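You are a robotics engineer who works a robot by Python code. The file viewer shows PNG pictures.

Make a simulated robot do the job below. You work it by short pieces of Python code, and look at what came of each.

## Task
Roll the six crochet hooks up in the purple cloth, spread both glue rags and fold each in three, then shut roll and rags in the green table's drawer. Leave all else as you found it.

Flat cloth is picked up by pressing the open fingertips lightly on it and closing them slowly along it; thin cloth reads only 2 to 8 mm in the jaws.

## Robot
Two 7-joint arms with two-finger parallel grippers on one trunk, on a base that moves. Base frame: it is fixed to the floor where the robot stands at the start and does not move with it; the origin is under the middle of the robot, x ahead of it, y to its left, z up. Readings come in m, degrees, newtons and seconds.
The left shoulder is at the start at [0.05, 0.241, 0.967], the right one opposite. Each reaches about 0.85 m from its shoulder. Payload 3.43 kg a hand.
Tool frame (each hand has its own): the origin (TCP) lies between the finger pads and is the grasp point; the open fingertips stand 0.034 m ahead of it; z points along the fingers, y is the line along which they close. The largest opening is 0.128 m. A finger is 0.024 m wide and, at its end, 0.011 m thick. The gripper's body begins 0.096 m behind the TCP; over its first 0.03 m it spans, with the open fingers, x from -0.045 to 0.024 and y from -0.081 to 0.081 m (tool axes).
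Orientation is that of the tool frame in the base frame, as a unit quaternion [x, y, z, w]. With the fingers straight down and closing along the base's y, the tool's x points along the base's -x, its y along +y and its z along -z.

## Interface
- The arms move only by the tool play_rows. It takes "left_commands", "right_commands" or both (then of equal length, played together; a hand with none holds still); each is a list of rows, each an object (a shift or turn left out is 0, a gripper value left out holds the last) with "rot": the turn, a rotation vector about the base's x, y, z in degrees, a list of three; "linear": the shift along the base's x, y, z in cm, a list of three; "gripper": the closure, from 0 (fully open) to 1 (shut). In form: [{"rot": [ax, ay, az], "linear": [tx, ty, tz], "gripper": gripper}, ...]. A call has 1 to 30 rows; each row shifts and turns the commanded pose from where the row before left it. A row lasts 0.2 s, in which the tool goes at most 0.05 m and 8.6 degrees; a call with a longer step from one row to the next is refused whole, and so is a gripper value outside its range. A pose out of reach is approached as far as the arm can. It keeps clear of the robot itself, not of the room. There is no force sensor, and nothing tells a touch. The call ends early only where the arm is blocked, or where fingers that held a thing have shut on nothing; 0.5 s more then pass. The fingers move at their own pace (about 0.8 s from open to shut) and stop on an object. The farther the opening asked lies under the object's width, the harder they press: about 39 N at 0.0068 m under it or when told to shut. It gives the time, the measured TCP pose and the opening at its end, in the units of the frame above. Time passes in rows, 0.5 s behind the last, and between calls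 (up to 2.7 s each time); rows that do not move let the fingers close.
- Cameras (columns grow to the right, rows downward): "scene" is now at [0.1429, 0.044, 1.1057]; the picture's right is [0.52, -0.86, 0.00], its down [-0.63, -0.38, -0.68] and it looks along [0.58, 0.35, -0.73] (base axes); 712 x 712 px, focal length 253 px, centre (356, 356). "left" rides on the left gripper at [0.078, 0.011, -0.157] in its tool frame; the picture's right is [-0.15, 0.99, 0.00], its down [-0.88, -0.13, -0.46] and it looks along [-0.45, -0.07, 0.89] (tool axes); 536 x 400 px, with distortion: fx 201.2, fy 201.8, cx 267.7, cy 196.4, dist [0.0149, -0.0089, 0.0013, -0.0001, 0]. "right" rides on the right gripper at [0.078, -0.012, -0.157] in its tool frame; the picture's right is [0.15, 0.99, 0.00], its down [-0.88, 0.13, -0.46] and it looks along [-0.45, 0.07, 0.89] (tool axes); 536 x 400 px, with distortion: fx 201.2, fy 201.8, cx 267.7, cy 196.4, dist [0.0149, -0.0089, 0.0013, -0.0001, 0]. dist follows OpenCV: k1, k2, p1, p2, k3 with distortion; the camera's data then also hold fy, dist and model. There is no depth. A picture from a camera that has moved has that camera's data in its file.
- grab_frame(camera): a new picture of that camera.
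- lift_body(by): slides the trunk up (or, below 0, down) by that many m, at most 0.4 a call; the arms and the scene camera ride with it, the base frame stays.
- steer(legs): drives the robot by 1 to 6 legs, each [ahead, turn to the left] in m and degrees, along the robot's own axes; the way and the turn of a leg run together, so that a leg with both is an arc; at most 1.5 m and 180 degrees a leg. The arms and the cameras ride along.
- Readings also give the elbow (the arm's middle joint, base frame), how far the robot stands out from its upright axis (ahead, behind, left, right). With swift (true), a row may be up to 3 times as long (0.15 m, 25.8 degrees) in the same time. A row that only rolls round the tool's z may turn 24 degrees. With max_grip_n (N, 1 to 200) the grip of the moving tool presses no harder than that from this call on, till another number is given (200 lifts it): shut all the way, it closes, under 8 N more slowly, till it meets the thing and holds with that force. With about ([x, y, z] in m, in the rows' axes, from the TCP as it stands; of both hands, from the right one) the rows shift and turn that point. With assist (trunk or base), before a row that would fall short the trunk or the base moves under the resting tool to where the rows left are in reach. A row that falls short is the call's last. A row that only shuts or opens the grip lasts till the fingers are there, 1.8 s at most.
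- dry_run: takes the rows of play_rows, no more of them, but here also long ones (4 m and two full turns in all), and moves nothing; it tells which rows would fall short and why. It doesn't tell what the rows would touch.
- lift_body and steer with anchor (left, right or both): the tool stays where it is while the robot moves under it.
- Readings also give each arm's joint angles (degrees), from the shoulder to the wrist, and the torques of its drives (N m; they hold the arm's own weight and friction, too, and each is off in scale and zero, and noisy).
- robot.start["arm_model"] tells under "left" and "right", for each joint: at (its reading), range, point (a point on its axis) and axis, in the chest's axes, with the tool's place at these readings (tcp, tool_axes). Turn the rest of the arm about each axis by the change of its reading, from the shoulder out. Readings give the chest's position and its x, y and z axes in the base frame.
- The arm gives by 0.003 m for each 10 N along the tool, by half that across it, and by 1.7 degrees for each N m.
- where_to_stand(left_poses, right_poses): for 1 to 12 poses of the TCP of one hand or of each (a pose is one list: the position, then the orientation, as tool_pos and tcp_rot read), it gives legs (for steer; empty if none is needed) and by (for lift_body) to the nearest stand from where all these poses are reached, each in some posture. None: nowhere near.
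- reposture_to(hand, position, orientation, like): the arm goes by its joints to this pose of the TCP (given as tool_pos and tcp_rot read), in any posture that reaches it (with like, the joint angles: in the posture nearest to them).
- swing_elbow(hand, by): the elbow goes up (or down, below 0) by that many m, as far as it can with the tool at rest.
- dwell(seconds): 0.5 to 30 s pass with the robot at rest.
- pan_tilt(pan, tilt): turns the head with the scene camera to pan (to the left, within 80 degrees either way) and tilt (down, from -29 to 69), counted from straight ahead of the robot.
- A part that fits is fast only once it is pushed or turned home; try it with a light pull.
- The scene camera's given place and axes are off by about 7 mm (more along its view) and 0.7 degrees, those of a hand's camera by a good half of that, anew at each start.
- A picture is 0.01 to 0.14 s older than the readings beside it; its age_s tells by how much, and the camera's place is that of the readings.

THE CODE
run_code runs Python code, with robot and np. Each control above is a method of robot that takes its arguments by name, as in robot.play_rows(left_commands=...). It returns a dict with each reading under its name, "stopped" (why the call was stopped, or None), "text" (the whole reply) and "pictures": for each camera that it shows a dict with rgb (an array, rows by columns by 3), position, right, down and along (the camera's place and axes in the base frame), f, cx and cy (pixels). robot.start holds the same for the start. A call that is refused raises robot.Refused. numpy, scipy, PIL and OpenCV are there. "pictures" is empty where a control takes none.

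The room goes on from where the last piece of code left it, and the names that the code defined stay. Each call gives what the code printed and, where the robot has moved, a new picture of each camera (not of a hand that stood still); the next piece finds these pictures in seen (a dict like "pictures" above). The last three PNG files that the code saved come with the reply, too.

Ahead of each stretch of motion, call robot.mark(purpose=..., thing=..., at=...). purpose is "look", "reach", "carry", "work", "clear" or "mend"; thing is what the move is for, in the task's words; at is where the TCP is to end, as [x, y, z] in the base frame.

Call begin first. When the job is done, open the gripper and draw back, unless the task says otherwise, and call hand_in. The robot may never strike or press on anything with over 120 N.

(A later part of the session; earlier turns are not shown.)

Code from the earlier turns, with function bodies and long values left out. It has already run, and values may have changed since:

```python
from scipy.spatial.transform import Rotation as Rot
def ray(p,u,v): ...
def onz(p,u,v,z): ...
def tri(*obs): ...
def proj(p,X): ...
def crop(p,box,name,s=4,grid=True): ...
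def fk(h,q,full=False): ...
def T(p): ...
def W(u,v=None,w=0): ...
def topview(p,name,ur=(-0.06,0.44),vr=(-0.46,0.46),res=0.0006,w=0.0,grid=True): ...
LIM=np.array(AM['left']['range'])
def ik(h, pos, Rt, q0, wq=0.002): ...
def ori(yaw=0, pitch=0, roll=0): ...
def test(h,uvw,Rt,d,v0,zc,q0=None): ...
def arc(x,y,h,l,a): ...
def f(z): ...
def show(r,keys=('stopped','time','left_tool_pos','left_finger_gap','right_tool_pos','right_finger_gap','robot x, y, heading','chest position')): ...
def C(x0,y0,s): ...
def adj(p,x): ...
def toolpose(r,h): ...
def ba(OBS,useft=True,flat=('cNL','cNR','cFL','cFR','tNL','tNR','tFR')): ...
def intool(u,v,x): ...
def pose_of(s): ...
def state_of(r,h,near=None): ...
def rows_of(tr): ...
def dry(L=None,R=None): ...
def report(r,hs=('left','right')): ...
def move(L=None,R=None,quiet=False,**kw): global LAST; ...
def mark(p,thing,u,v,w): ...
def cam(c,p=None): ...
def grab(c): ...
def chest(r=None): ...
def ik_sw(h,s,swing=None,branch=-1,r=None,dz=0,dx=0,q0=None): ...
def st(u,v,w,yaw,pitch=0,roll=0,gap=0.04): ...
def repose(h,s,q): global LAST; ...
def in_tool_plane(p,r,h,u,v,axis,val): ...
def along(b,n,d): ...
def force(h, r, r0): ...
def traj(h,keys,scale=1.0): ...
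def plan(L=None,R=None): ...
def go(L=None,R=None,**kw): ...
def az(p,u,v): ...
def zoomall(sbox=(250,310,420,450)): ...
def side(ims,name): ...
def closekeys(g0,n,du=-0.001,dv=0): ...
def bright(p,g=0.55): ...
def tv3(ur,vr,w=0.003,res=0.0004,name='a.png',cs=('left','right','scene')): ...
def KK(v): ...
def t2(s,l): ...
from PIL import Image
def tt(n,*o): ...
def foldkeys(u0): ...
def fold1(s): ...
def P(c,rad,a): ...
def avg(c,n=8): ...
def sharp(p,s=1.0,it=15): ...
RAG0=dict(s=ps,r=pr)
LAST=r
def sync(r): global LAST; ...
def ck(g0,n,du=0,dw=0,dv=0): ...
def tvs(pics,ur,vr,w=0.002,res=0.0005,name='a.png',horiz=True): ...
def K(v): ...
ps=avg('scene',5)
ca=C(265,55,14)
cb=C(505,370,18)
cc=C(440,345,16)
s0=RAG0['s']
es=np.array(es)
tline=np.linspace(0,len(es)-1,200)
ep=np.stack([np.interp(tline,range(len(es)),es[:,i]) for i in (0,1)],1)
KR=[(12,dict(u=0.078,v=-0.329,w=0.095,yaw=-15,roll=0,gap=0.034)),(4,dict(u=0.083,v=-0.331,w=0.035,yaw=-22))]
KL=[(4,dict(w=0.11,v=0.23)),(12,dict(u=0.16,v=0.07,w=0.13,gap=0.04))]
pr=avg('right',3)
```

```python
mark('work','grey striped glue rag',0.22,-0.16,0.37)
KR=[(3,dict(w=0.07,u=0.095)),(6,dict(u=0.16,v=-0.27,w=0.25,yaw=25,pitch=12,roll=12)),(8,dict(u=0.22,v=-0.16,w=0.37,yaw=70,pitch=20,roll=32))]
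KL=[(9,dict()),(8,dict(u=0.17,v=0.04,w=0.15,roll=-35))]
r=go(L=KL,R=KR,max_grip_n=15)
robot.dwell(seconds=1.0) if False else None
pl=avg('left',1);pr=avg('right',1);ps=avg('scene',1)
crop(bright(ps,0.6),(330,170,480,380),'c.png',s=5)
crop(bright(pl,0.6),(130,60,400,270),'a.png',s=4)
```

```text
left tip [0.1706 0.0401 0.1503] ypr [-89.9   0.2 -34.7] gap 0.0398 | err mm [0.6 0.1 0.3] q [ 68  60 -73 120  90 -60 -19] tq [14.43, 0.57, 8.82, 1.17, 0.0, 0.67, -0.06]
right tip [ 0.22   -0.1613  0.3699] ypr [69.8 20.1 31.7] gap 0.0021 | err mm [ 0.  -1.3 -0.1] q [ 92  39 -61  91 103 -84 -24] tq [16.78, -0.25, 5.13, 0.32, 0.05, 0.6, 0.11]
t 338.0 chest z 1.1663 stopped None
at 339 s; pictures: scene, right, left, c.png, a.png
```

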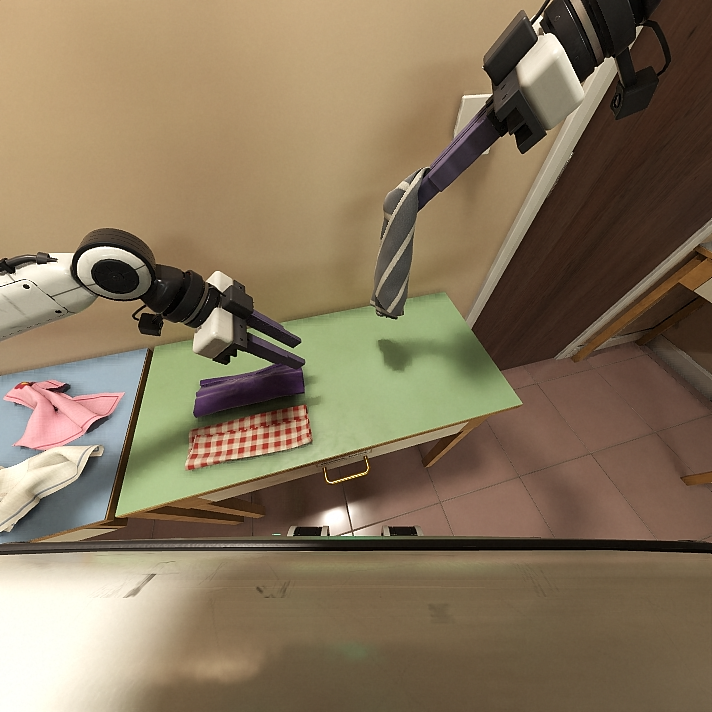

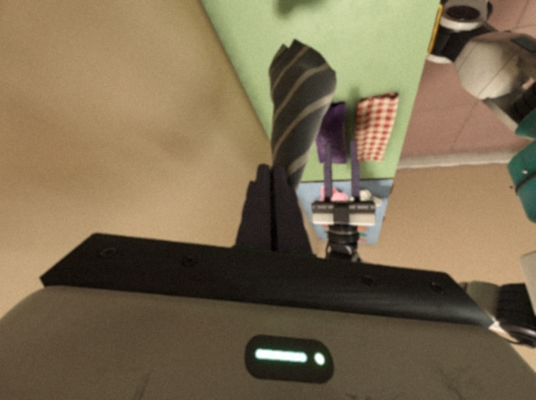

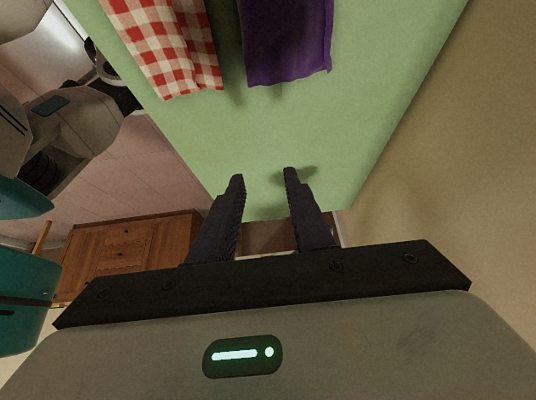

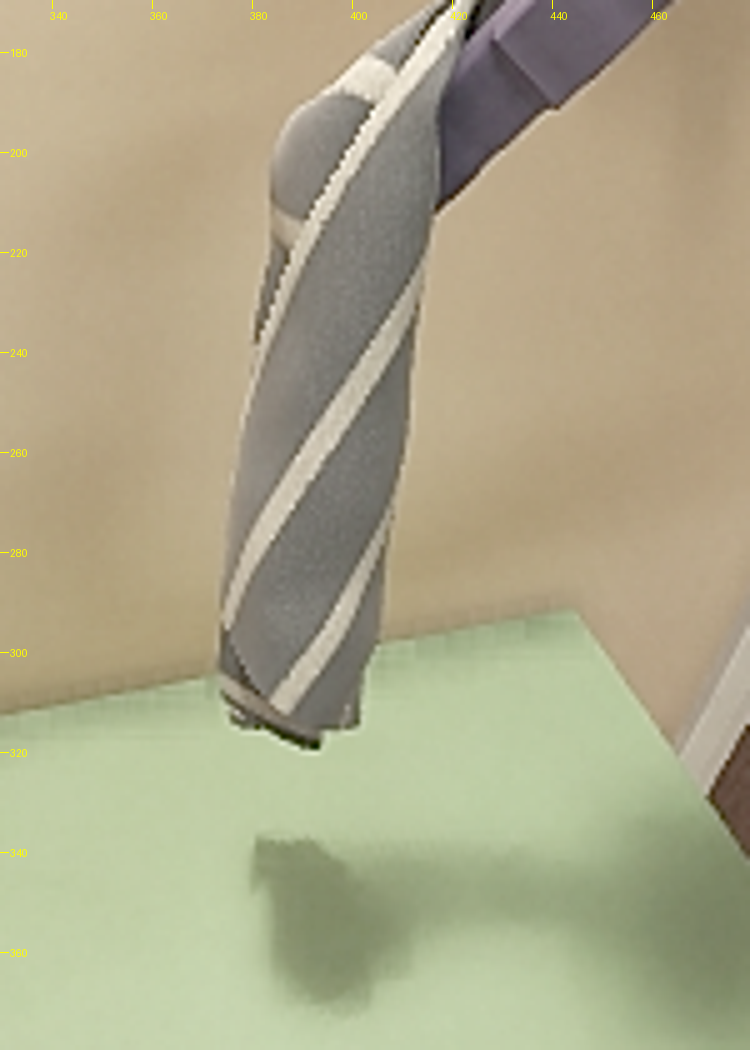

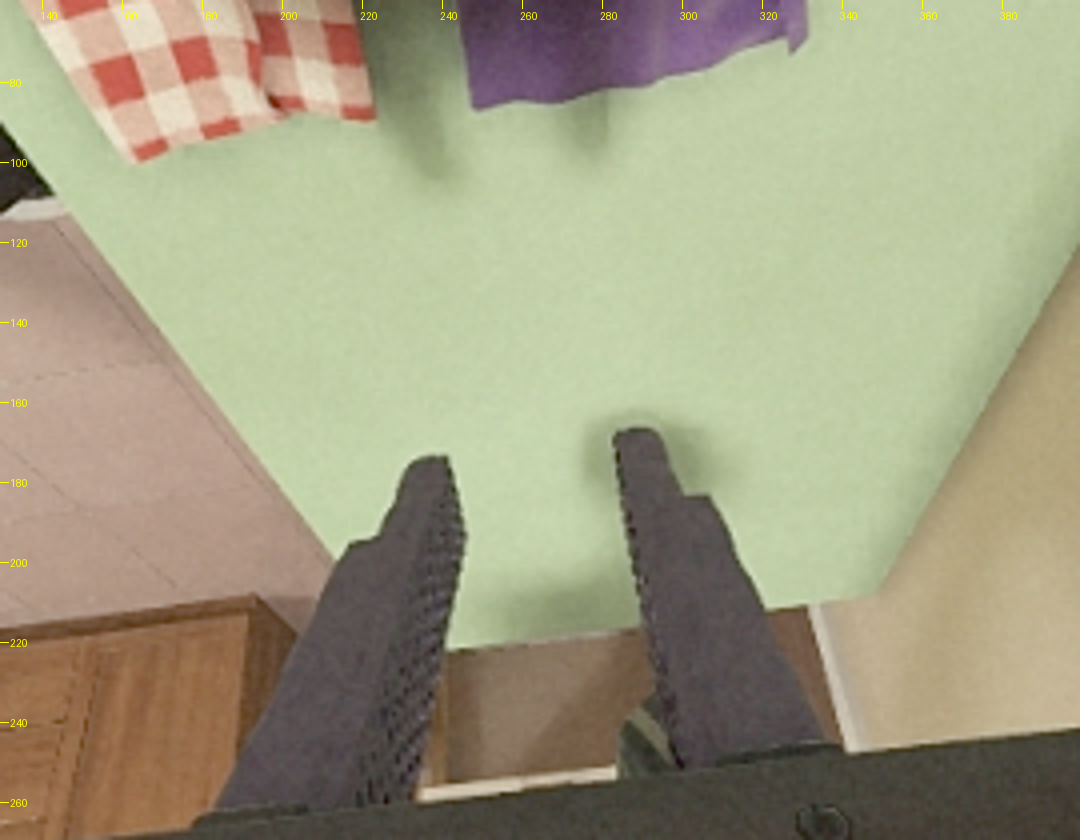

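```python
mark('reach','grey striped glue rag',0.22,-0.04,0.19)
r=go(L=[(6,dict(u=0.22,v=-0.04,w=0.19,roll=-62,gap=0.07))],max_grip_n=15)
pl=avg('left',3);pr=avg('right',4);ps=avg('scene',4)
crop(bright(ps,0.6),(350,160,450,340),'c.png',s=6)
q=bright(pl,0.5);q=dict(q)
im=Image.fromarray(q['rgb']).crop((190,90,350,290)).resize((960,1200),Image.BICUBIC).save('a.png')
crop(bright(sharp(pr,1.0,15),0.5),(240,20,360,220),'b.png',s=5)
```

```text
left tip [ 0.2205 -0.0406  0.1907] ypr [-89.9  -0.5 -61.9] gap 0.0697 | err mm [ 0.5 -0.6  0.7] q [ 55  53 -63 106 109 -41 -46] tq [15.01, 2.37, 9.44, 2.94, 0.29, 1.0, -0.03]
t 341.2 chest z 1.1663 stopped None
at 342 s; pictures: scene, left, c.png, a.png, b.png
```

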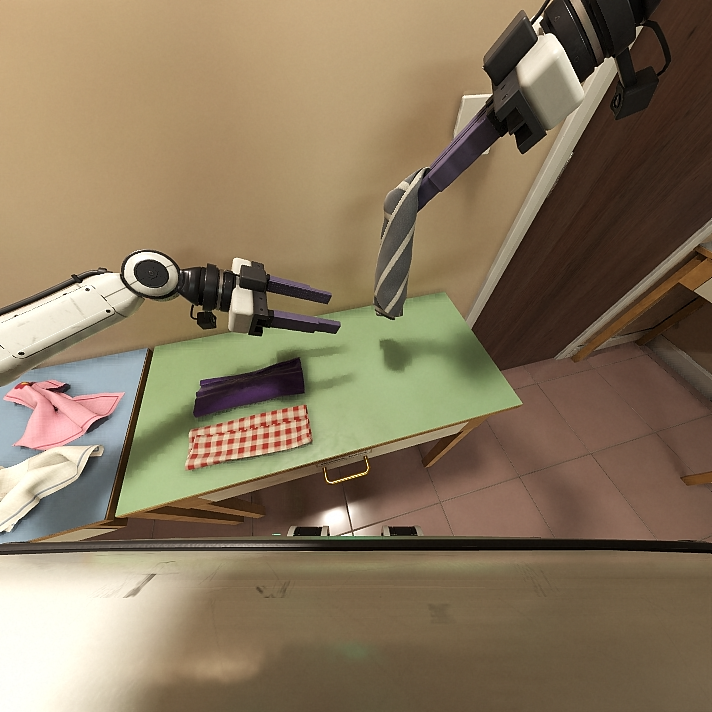

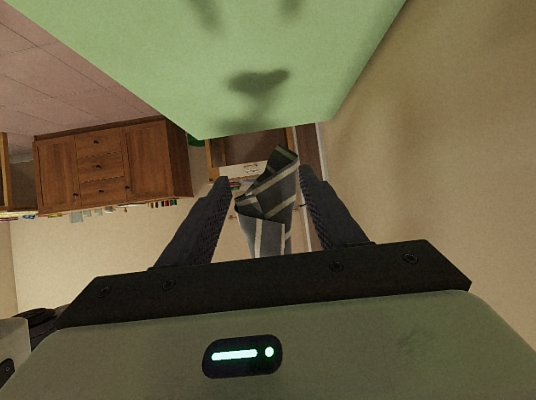

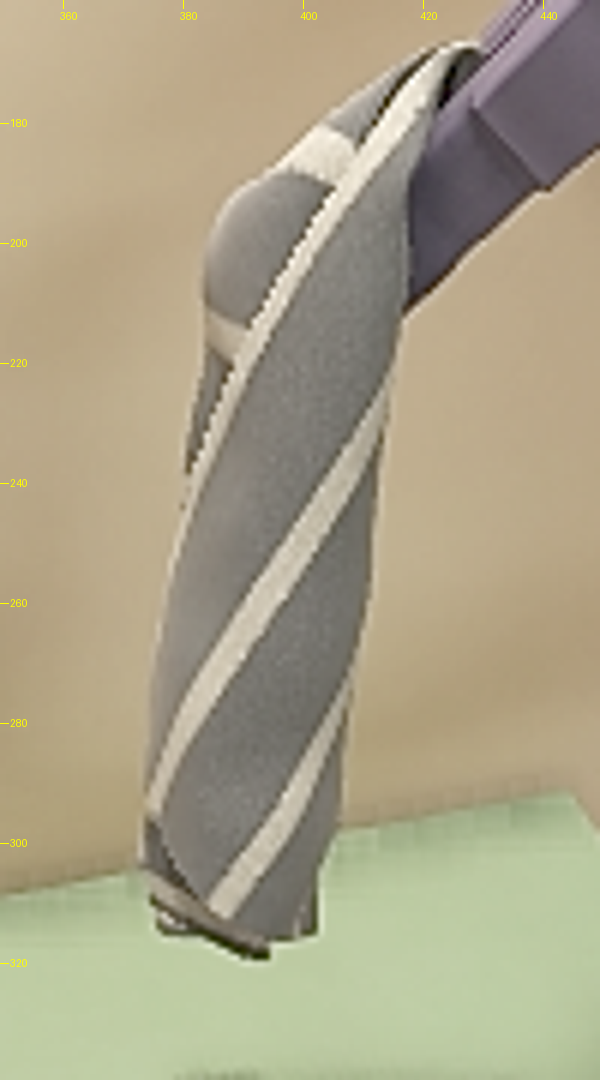

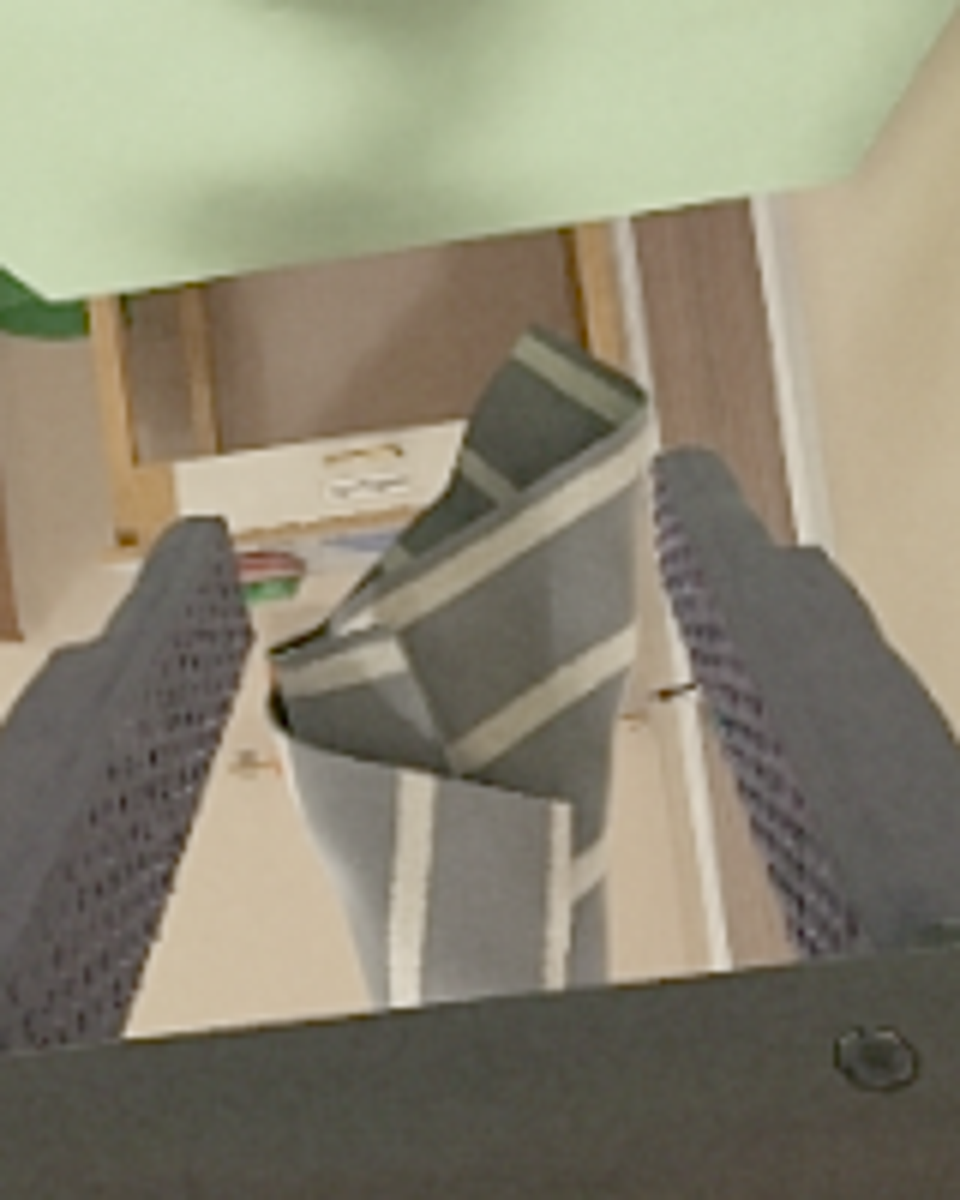

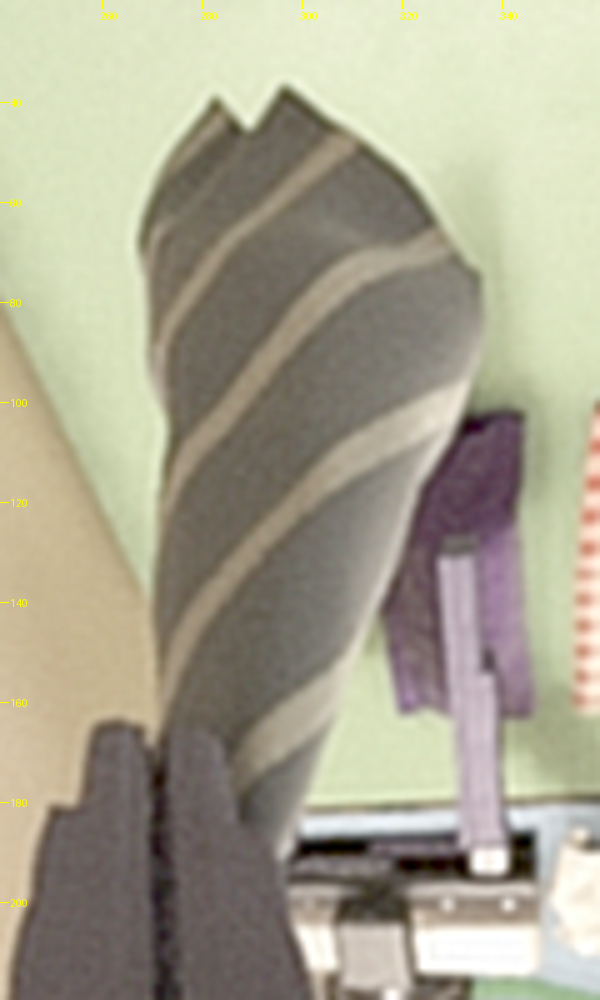

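```python
mark('work','grey striped glue rag',0.22,-0.16,0.37)
r=go(R=[(10,dict(yaw=145,roll=22,pitch=15))],max_grip_n=15)
import time
pl=avg('left',2);pr=avg('right',2);ps=avg('scene',2)
crop(bright(ps,0.6),(340,160,450,340),'c.png',s=6)
crop(bright(pl,0.5),(190,110,350,270),'a.png',s=6)
Image.fromarray(bright(sharp(pr,1.0,10),0.55)['rgb']).resize((1072,800),Image.BICUBIC).save('b.png')
```

```text
right tip [ 0.2204 -0.161   0.3705] ypr [145.   15.2  21.9] gap 0.0021 | err mm [ 0.4 -1.   0.5] q [  95   31  -61   84   98  -96 -100] tq [17.0, 0.58, 5.01, 0.18, 0.04, 0.48, 0.04]
t 344.3 chest z 1.1666 stopped None
at 345 s; pictures: scene, right, c.png, a.png, b.png
```

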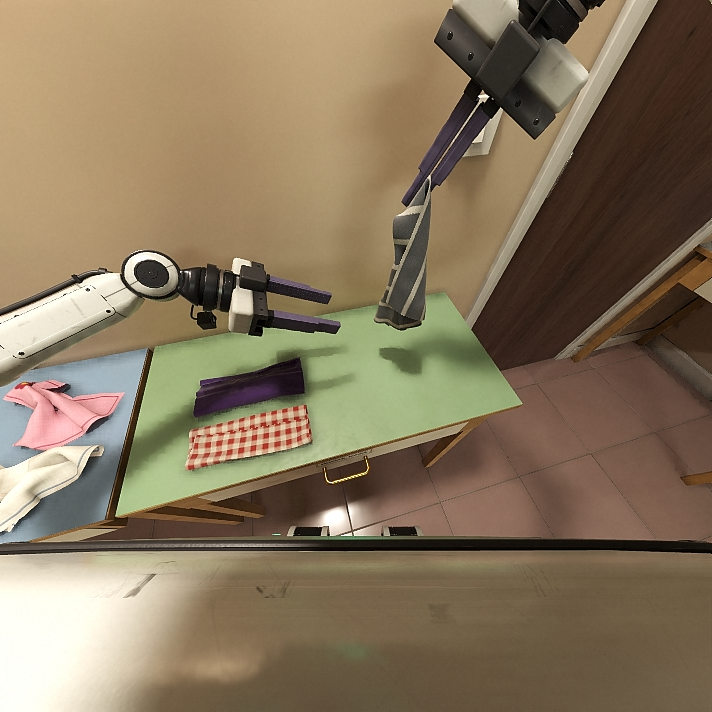

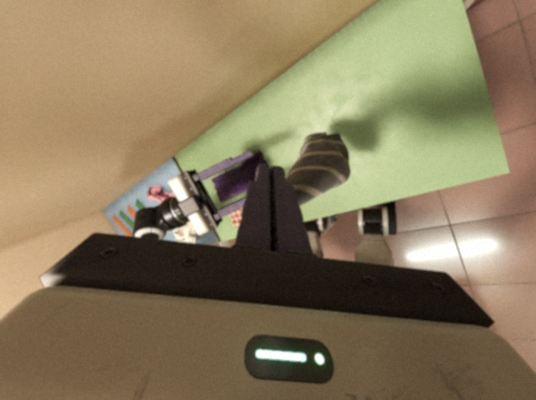

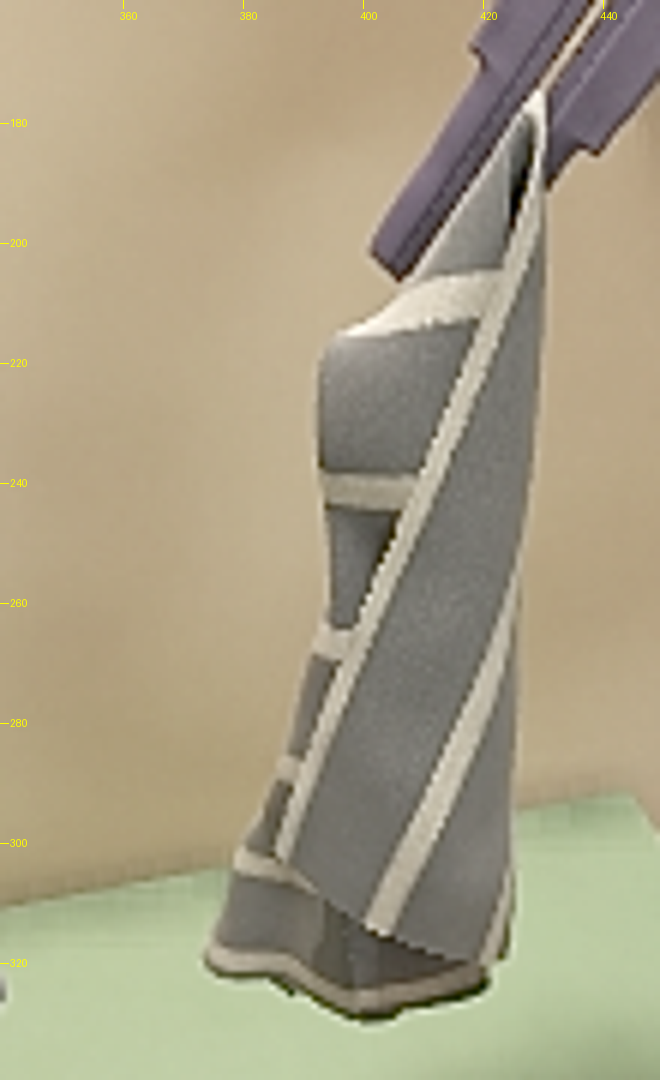

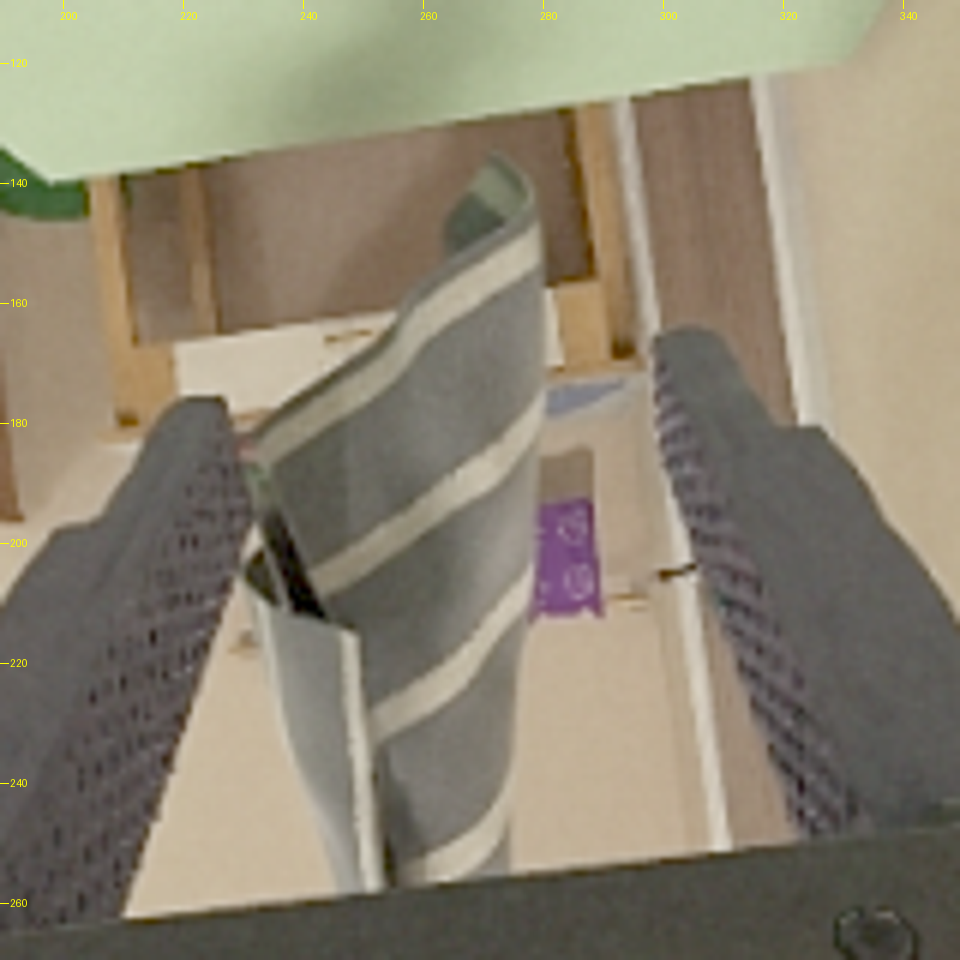

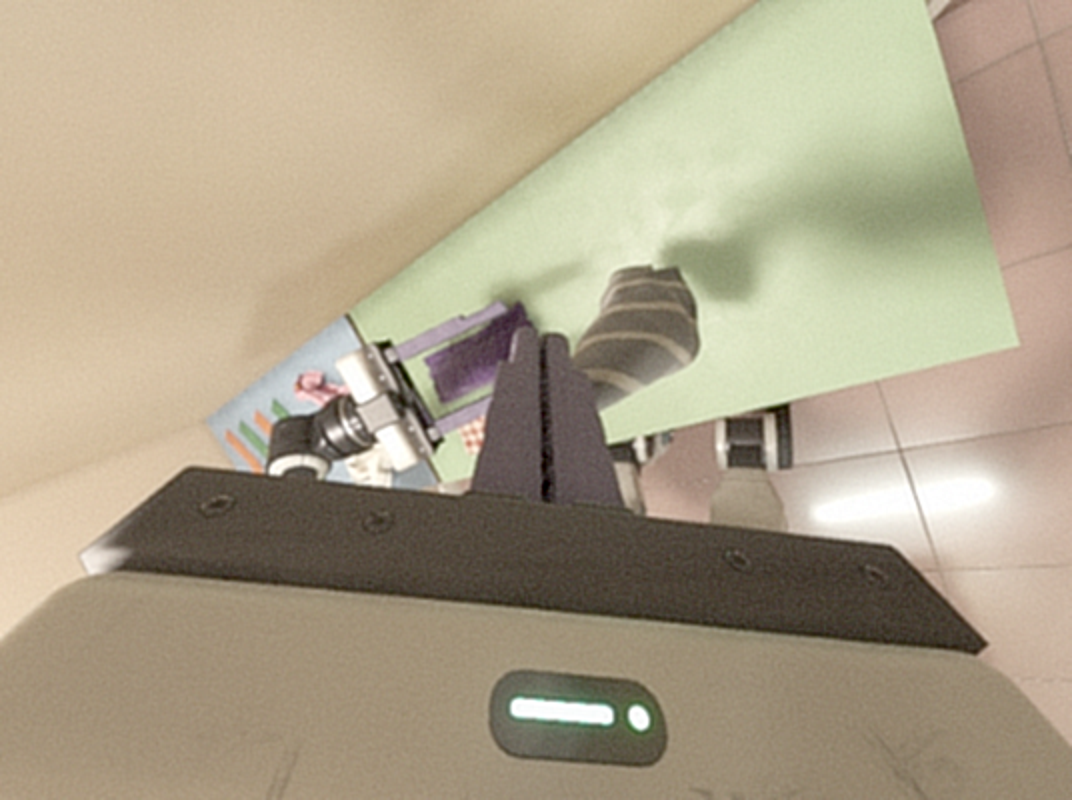

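```python
pl=avg('left',3);ps=avg('scene',3)
crop(bright(ps,0.6),(365,270,435,335),'c.png',s=14)
crop(bright(pl,0.5),(220,160,290,250),'a.png',s=12)
ca=C(190,110,6);cc=C(340,160,6)
K_=tt('corner',(pl,*ca(355,632)),(ps,*cc(280,860)))
tt('stripe2 end',(pl,*ca(272,602)),(ps,*cc(380,932)))
def epi(pa,xa,pb,poly):
    es=np.array(poly);tl=np.linspace(0,len(es)-1,200);ep=np.stack([np.interp(tl,range(len(es)),es[:,i]) for i in (0,1)],1)
    best=min((tri((pa,*xa),(pb,*e)) for e in ep),key=lambda z:z[1][0]);return T(best[0]).round(4),best[1]
poly=[ca(*x) for x in [(310,600),(400,540),(480,470),(540,410)]]
for x in [(240,857),(260,862),(280,868),(298,873)]: print('inner2',epi(ps,cc(*x),pl,poly))
poly=[ca(*x) for x in [(260,450),(350,390),(420,320),(530,245)]]
for x in [(215,958),(270,962),(320,985),(370,1000),(430,992),(480,975)]: print('bottom stripe',epi(ps,cc(*x),pl,poly))
poly=[ca(*x) for x in [(350,640),(358,740),(375,880)]]
for x in [(300,810),(325,745),(350,680)]: print('edge',epi(ps,cc(*x),pl,poly))
```

```text
corner [ 0.1841 -0.13    0.228 ] [0.0005, 0.0005]
stripe2 end [ 0.1584 -0.1534  0.218 ] [0.0013, 0.0013]
inner2 (array([ 0.2345, -0.1384,  0.1811]), [0.0, 0.0])
inner2 (array([ 0.2186, -0.139 ,  0.1931]), [0.0, 0.0])
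inner2 (array([ 0.2066, -0.1409,  0.2009]), [0.0, 0.0])
inner2 (array([ 0.1971, -0.1429,  0.207 ]), [0.0, 0.0])
bottom stripe (array([ 0.219 , -0.1266,  0.1506]), [0.0, 0.0])
bottom stripe (array([ 0.2138, -0.1455,  0.1487]), [0.0, 0.0])
bottom stripe (array([ 0.1823, -0.1499,  0.1687]), [0.0, 0.0])
bottom stripe (array([ 0.1686, -0.1616,  0.1728]), [0.0, 0.0])
bottom stripe (array([ 0.1725, -0.1856,  0.1657]), [0.0, 0.0])
bottom stripe (array([ 0.1886, -0.2143,  0.1491]), [0.0, 0.0])
edge (array([ 0.1816, -0.133 ,  0.2478]), [0.0, 0.0])
edge (array([ 0.1805, -0.137 ,  0.2708]), [0.0, 0.0])
edge (array([ 0.1798, -0.1409,  0.2916]), [0.0001, 0.0001])
at 345 s; pictures: c.png, a.png
```

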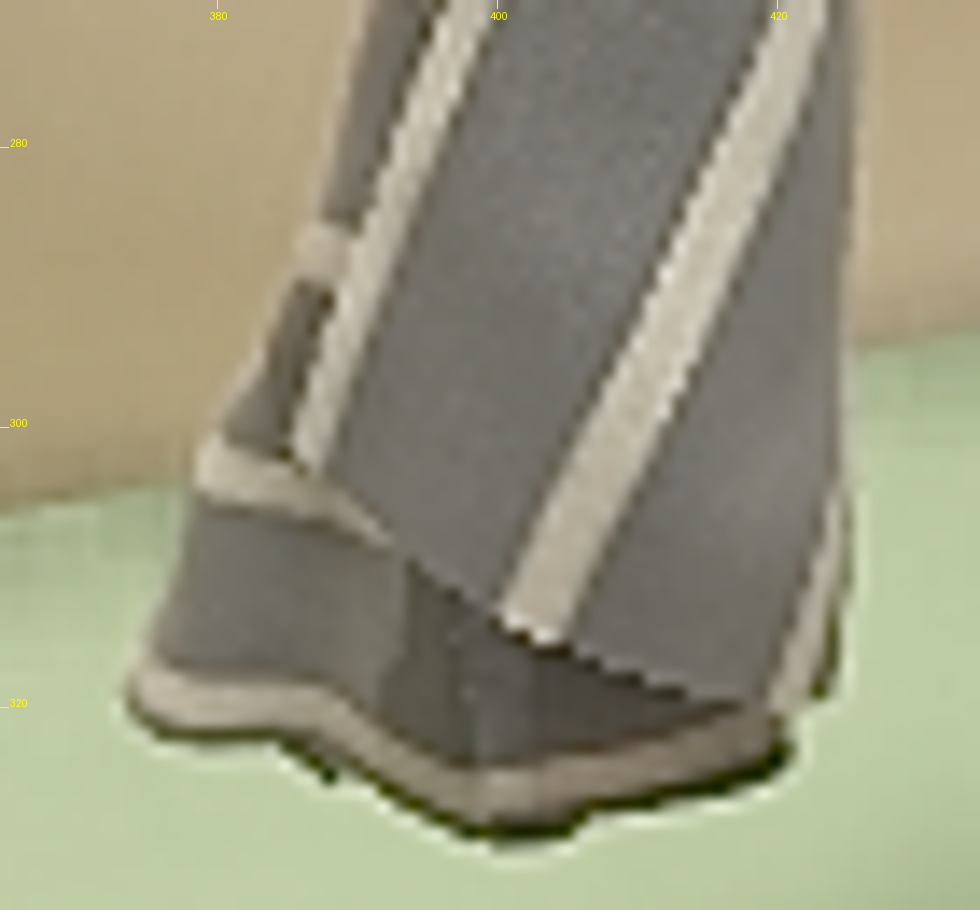

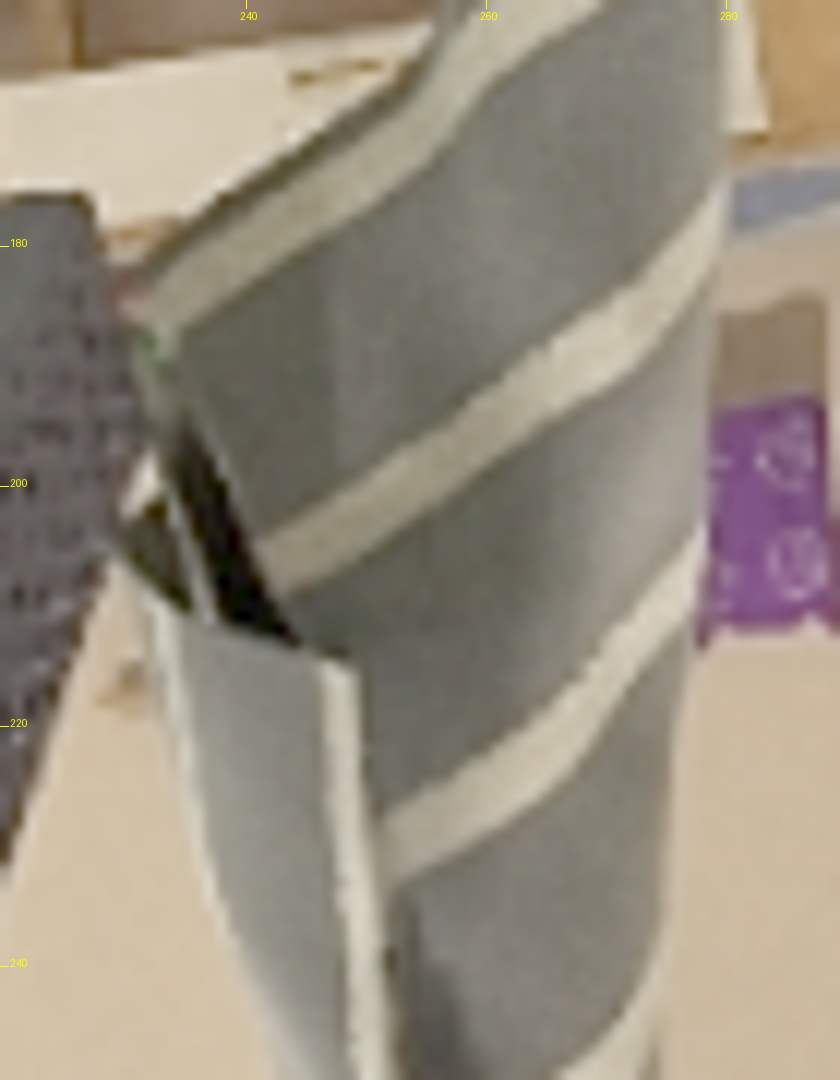

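```python
def aim(az,tilt,yaw0=-90):
    M=Rot.from_euler('z',az,degrees=True)*Rot.from_euler('x',tilt,degrees=True)*Rot.from_euler('z',yaw0,degrees=True)
    ro,pi,ya=M.as_euler('XYZ',degrees=True);return dict(yaw=ya,pitch=-pi,roll=ro)
o_=aim(-38,-60);print(o_,LIM)
s=st(0,0,0,o_['yaw'],o_['pitch'],o_['roll']) if False else None
Rt=ori(o_['yaw'],o_['pitch'],o_['roll']);zf=Rt[:,2];yf=Rt[:,1];print('z',zf.round(2),'y',yf.round(2))
nout=-yf if yf[0]>0 else yf
edge=np.array([0.1825,-0.132,0.241])
tipg=edge+zf*0.021+nout*0.006
pre=tipg-zf*0.05
print(tipg,pre)
KL=[(8,dict(u=pre[0],v=pre[1],w=pre[2],gap=0.024,**o_))]
dry(L=KL+[(3,dict(u=tipg[0],v=tipg[1],w=tipg[2]))])
```

```text
{'yaw': np.float64(-111.33774479310536), 'pitch': np.float64(-32.22046439286886), 'roll': np.float64(-53.770959359962795)} [[ -66.  170.]
 [ -23.  147.]
 [-147.  147.]
 [   2.  144.]
 [-164.  164.]
 [-115.  115.]
 [-172.  172.]]
z [-0.53 -0.68 -0.5 ] y [ 0.79 -0.62 -0.  ]
[ 0.16657519 -0.14263722  0.2305    ] [ 0.19323411 -0.10851535  0.2555    ]
11 rows: every row is in reach
at 345 s; pictures: scene
```

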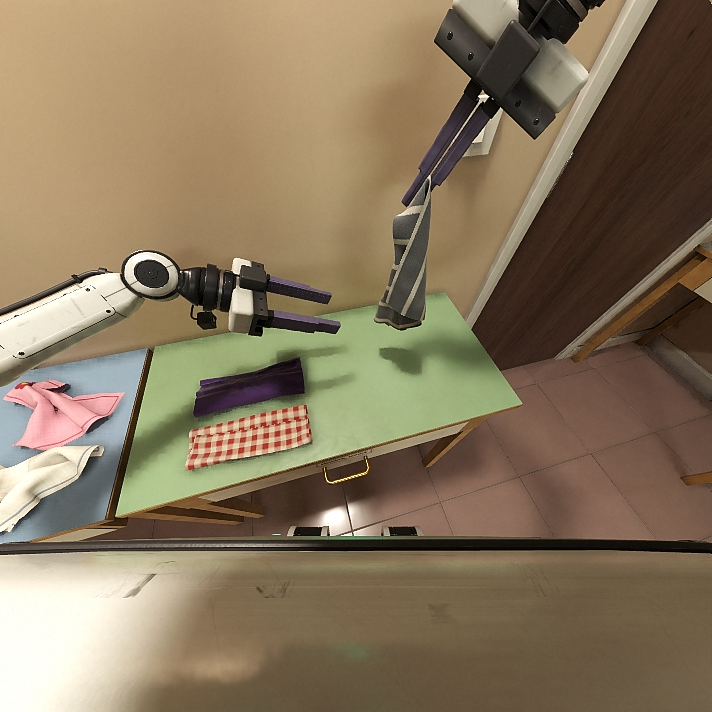

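```python
s=np.r_[pre,o_['yaw'],o_['pitch'],o_['roll'],0.024]
q,e,sw_,el=ik_sw('left',s,swing=60,r=LAST,q0=LAST['left_joint angles'])
c,Rc=chest(LAST);pts=fk('left',q,True)[2];wr=T(c+Rc@pts[5]);print(q.round(),e,wr,el)
assert wr[0]<0.34
mark('reach','grey striped glue rag',*tipg)
r=go(L=KL,max_grip_n=200)
pl=avg('left',2);ps=avg('scene',2)
crop(bright(ps,0.6),(320,220,450,340),'c.png',s=8)
crop(bright(pl,0.5),(210,110,330,260),'a.png',s=7)
```

```text
[ 70.  22. -58.  66. 121. -86. -72.] 1.8048980820167404e-15 [0.33716507 0.07581938 0.39045174] [0.13812528 0.29248685 0.32836669]
left tip [ 0.1929 -0.1085  0.2555] ypr [-111.2  -32.4  -53.8] gap 0.0239 | err mm [-0.3  0.   0. ] q [ 73  23 -63  66 125 -84 -73] tq [21.66, -0.31, 8.26, 2.68, 0.68, 0.5, -0.05]
t 346.8 chest z 1.1659 stopped None
at 347 s; pictures: scene, left, c.png, a.png
```

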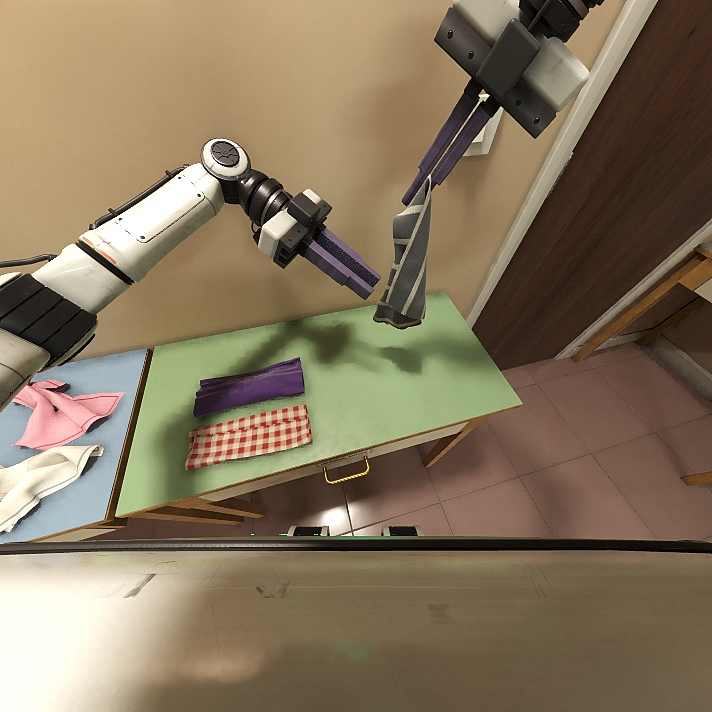

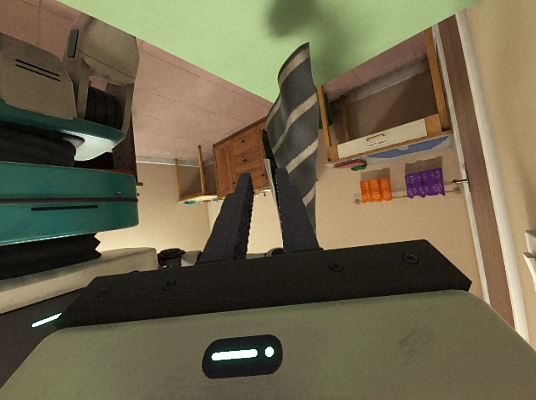

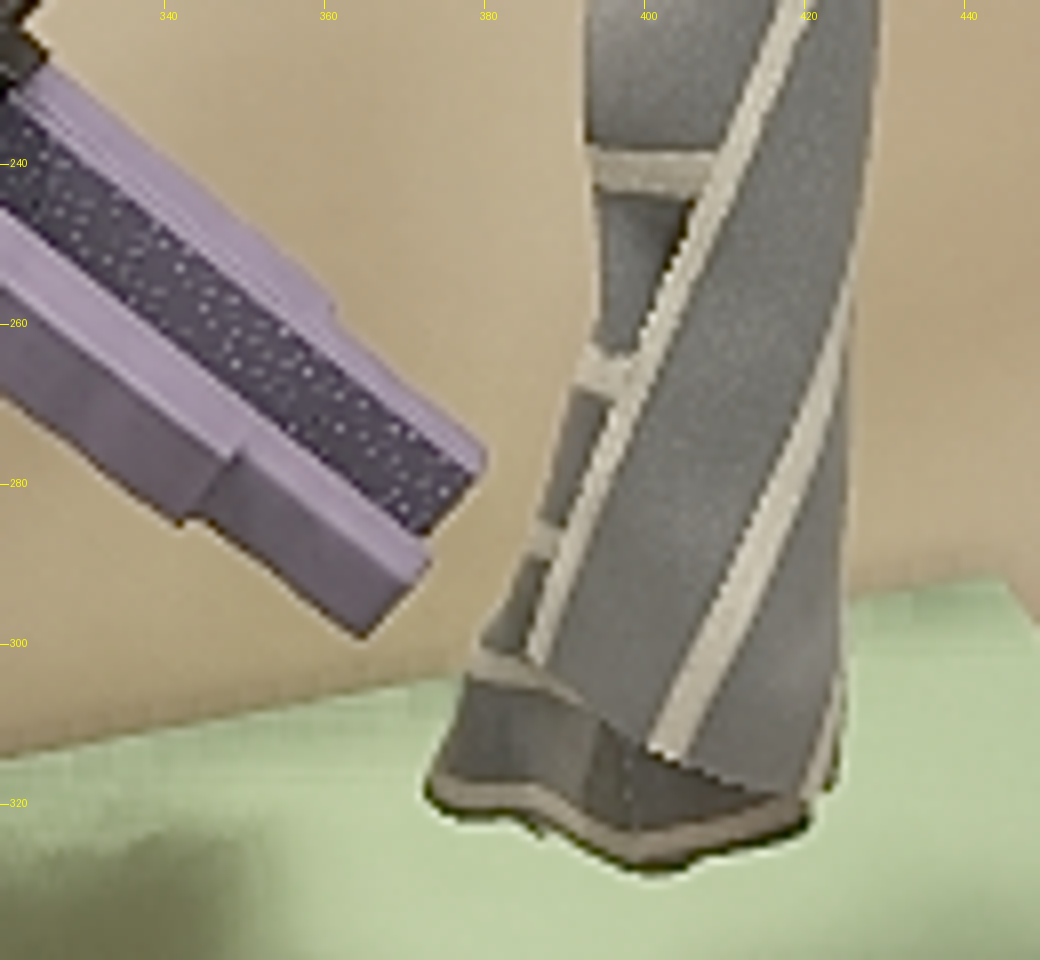

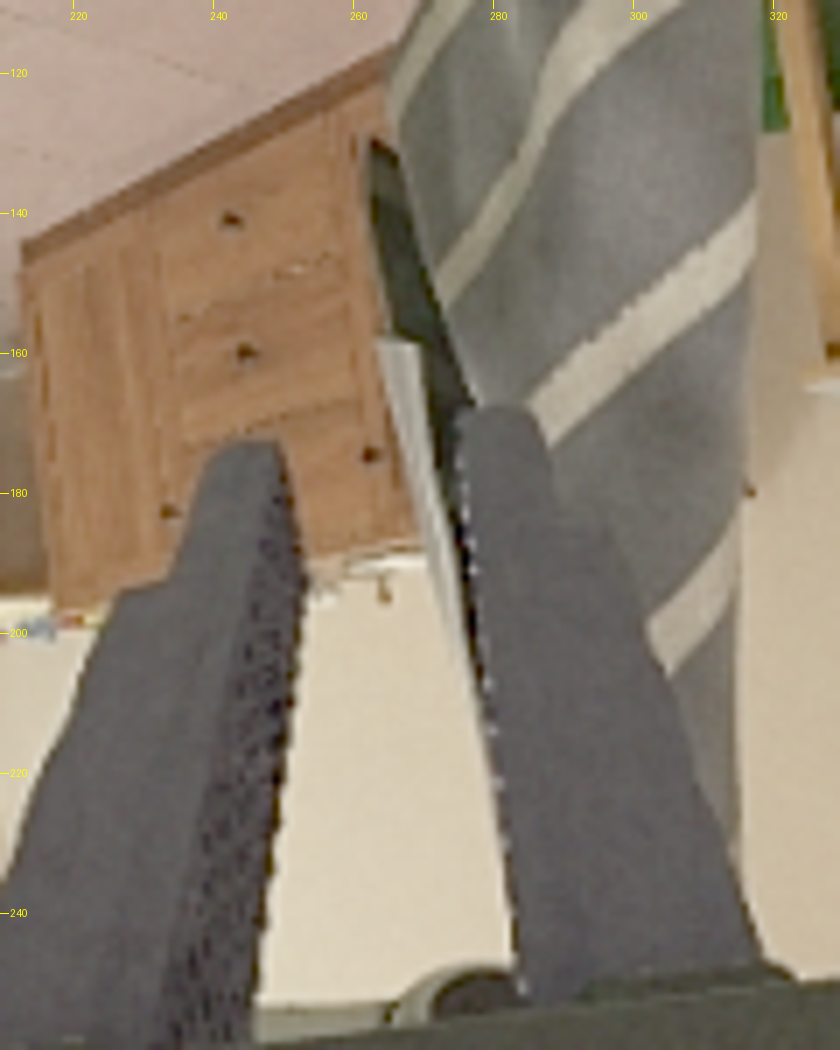

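```python
tg=tipg+zf*0.001
r=go(L=[(5,dict(u=tg[0],v=tg[1],w=tg[2]))],max_grip_n=15)
p1=avg('left',1);s1=avg('scene',1)
crop(bright(p1,0.5),(210,110,330,260),'a.png',s=6)
crop(bright(s1,0.6),(340,240,450,340),'c.png',s=8)
```

```text
left tip [ 0.1661 -0.1435  0.2302] ypr [-111.   -32.2  -53.9] gap 0.0239 | err mm [ 0.1 -0.2  0.2] q [ 70  20 -64  70 122 -78 -71] tq [22.69, -1.37, 8.79, 2.21, 0.71, 0.41, -0.03]
t 348.3 chest z 1.1659 stopped None
at 349 s; pictures: scene, left, a.png, c.png
```

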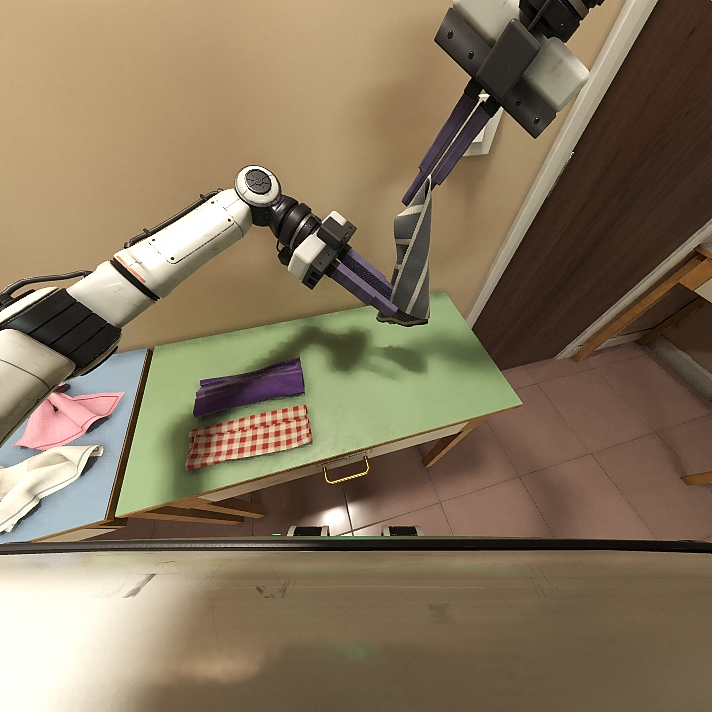

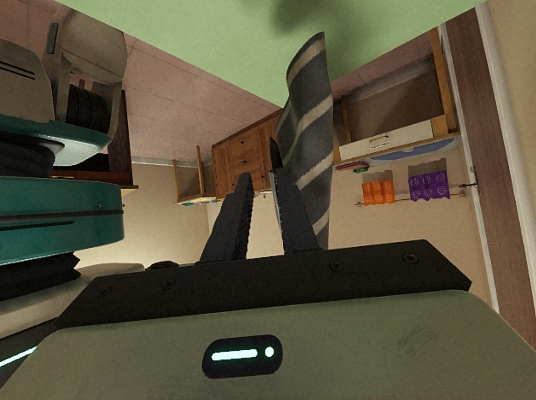

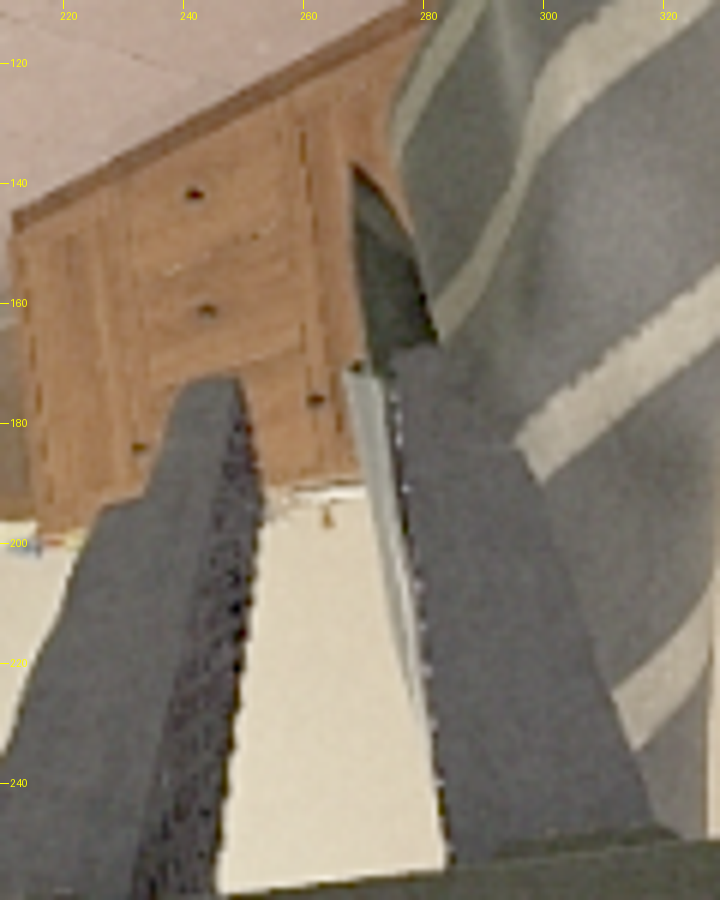

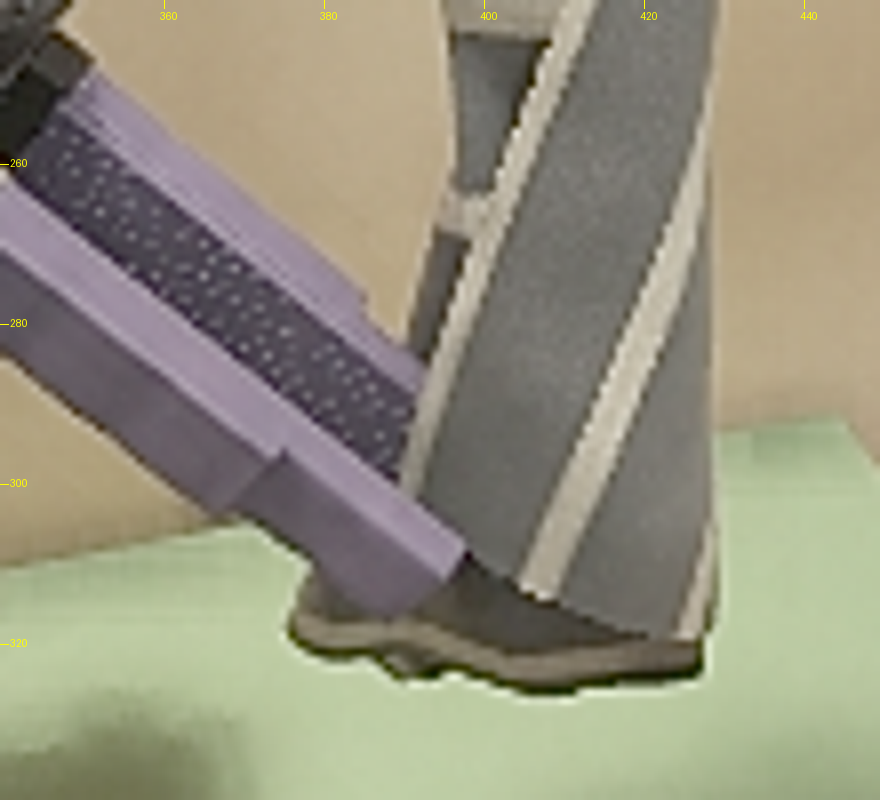

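```python
tg2=tg+zf*0.003
r=go(L=[(1,dict(u=tg2[0],v=tg2[1],w=tg2[2],gap=0.016)),(1,dict(gap=0))],max_grip_n=15)
s1=avg('scene',1)
crop(bright(s1,0.6),(340,240,450,340),'c.png',s=8)
```

```text
left tip [ 0.1646 -0.1453  0.2284] ypr [-111.   -32.2  -53.9] gap 0.0023 | err mm [ 0.2  0.1 -0.1] q [ 70  20 -64  70 121 -78 -71] tq [21.91, -1.27, 8.66, 2.62, 0.81, 0.34, -0.08]
t 350.5 chest z 1.1659 stopped None
at 351 s; pictures: scene, left, c.png
```

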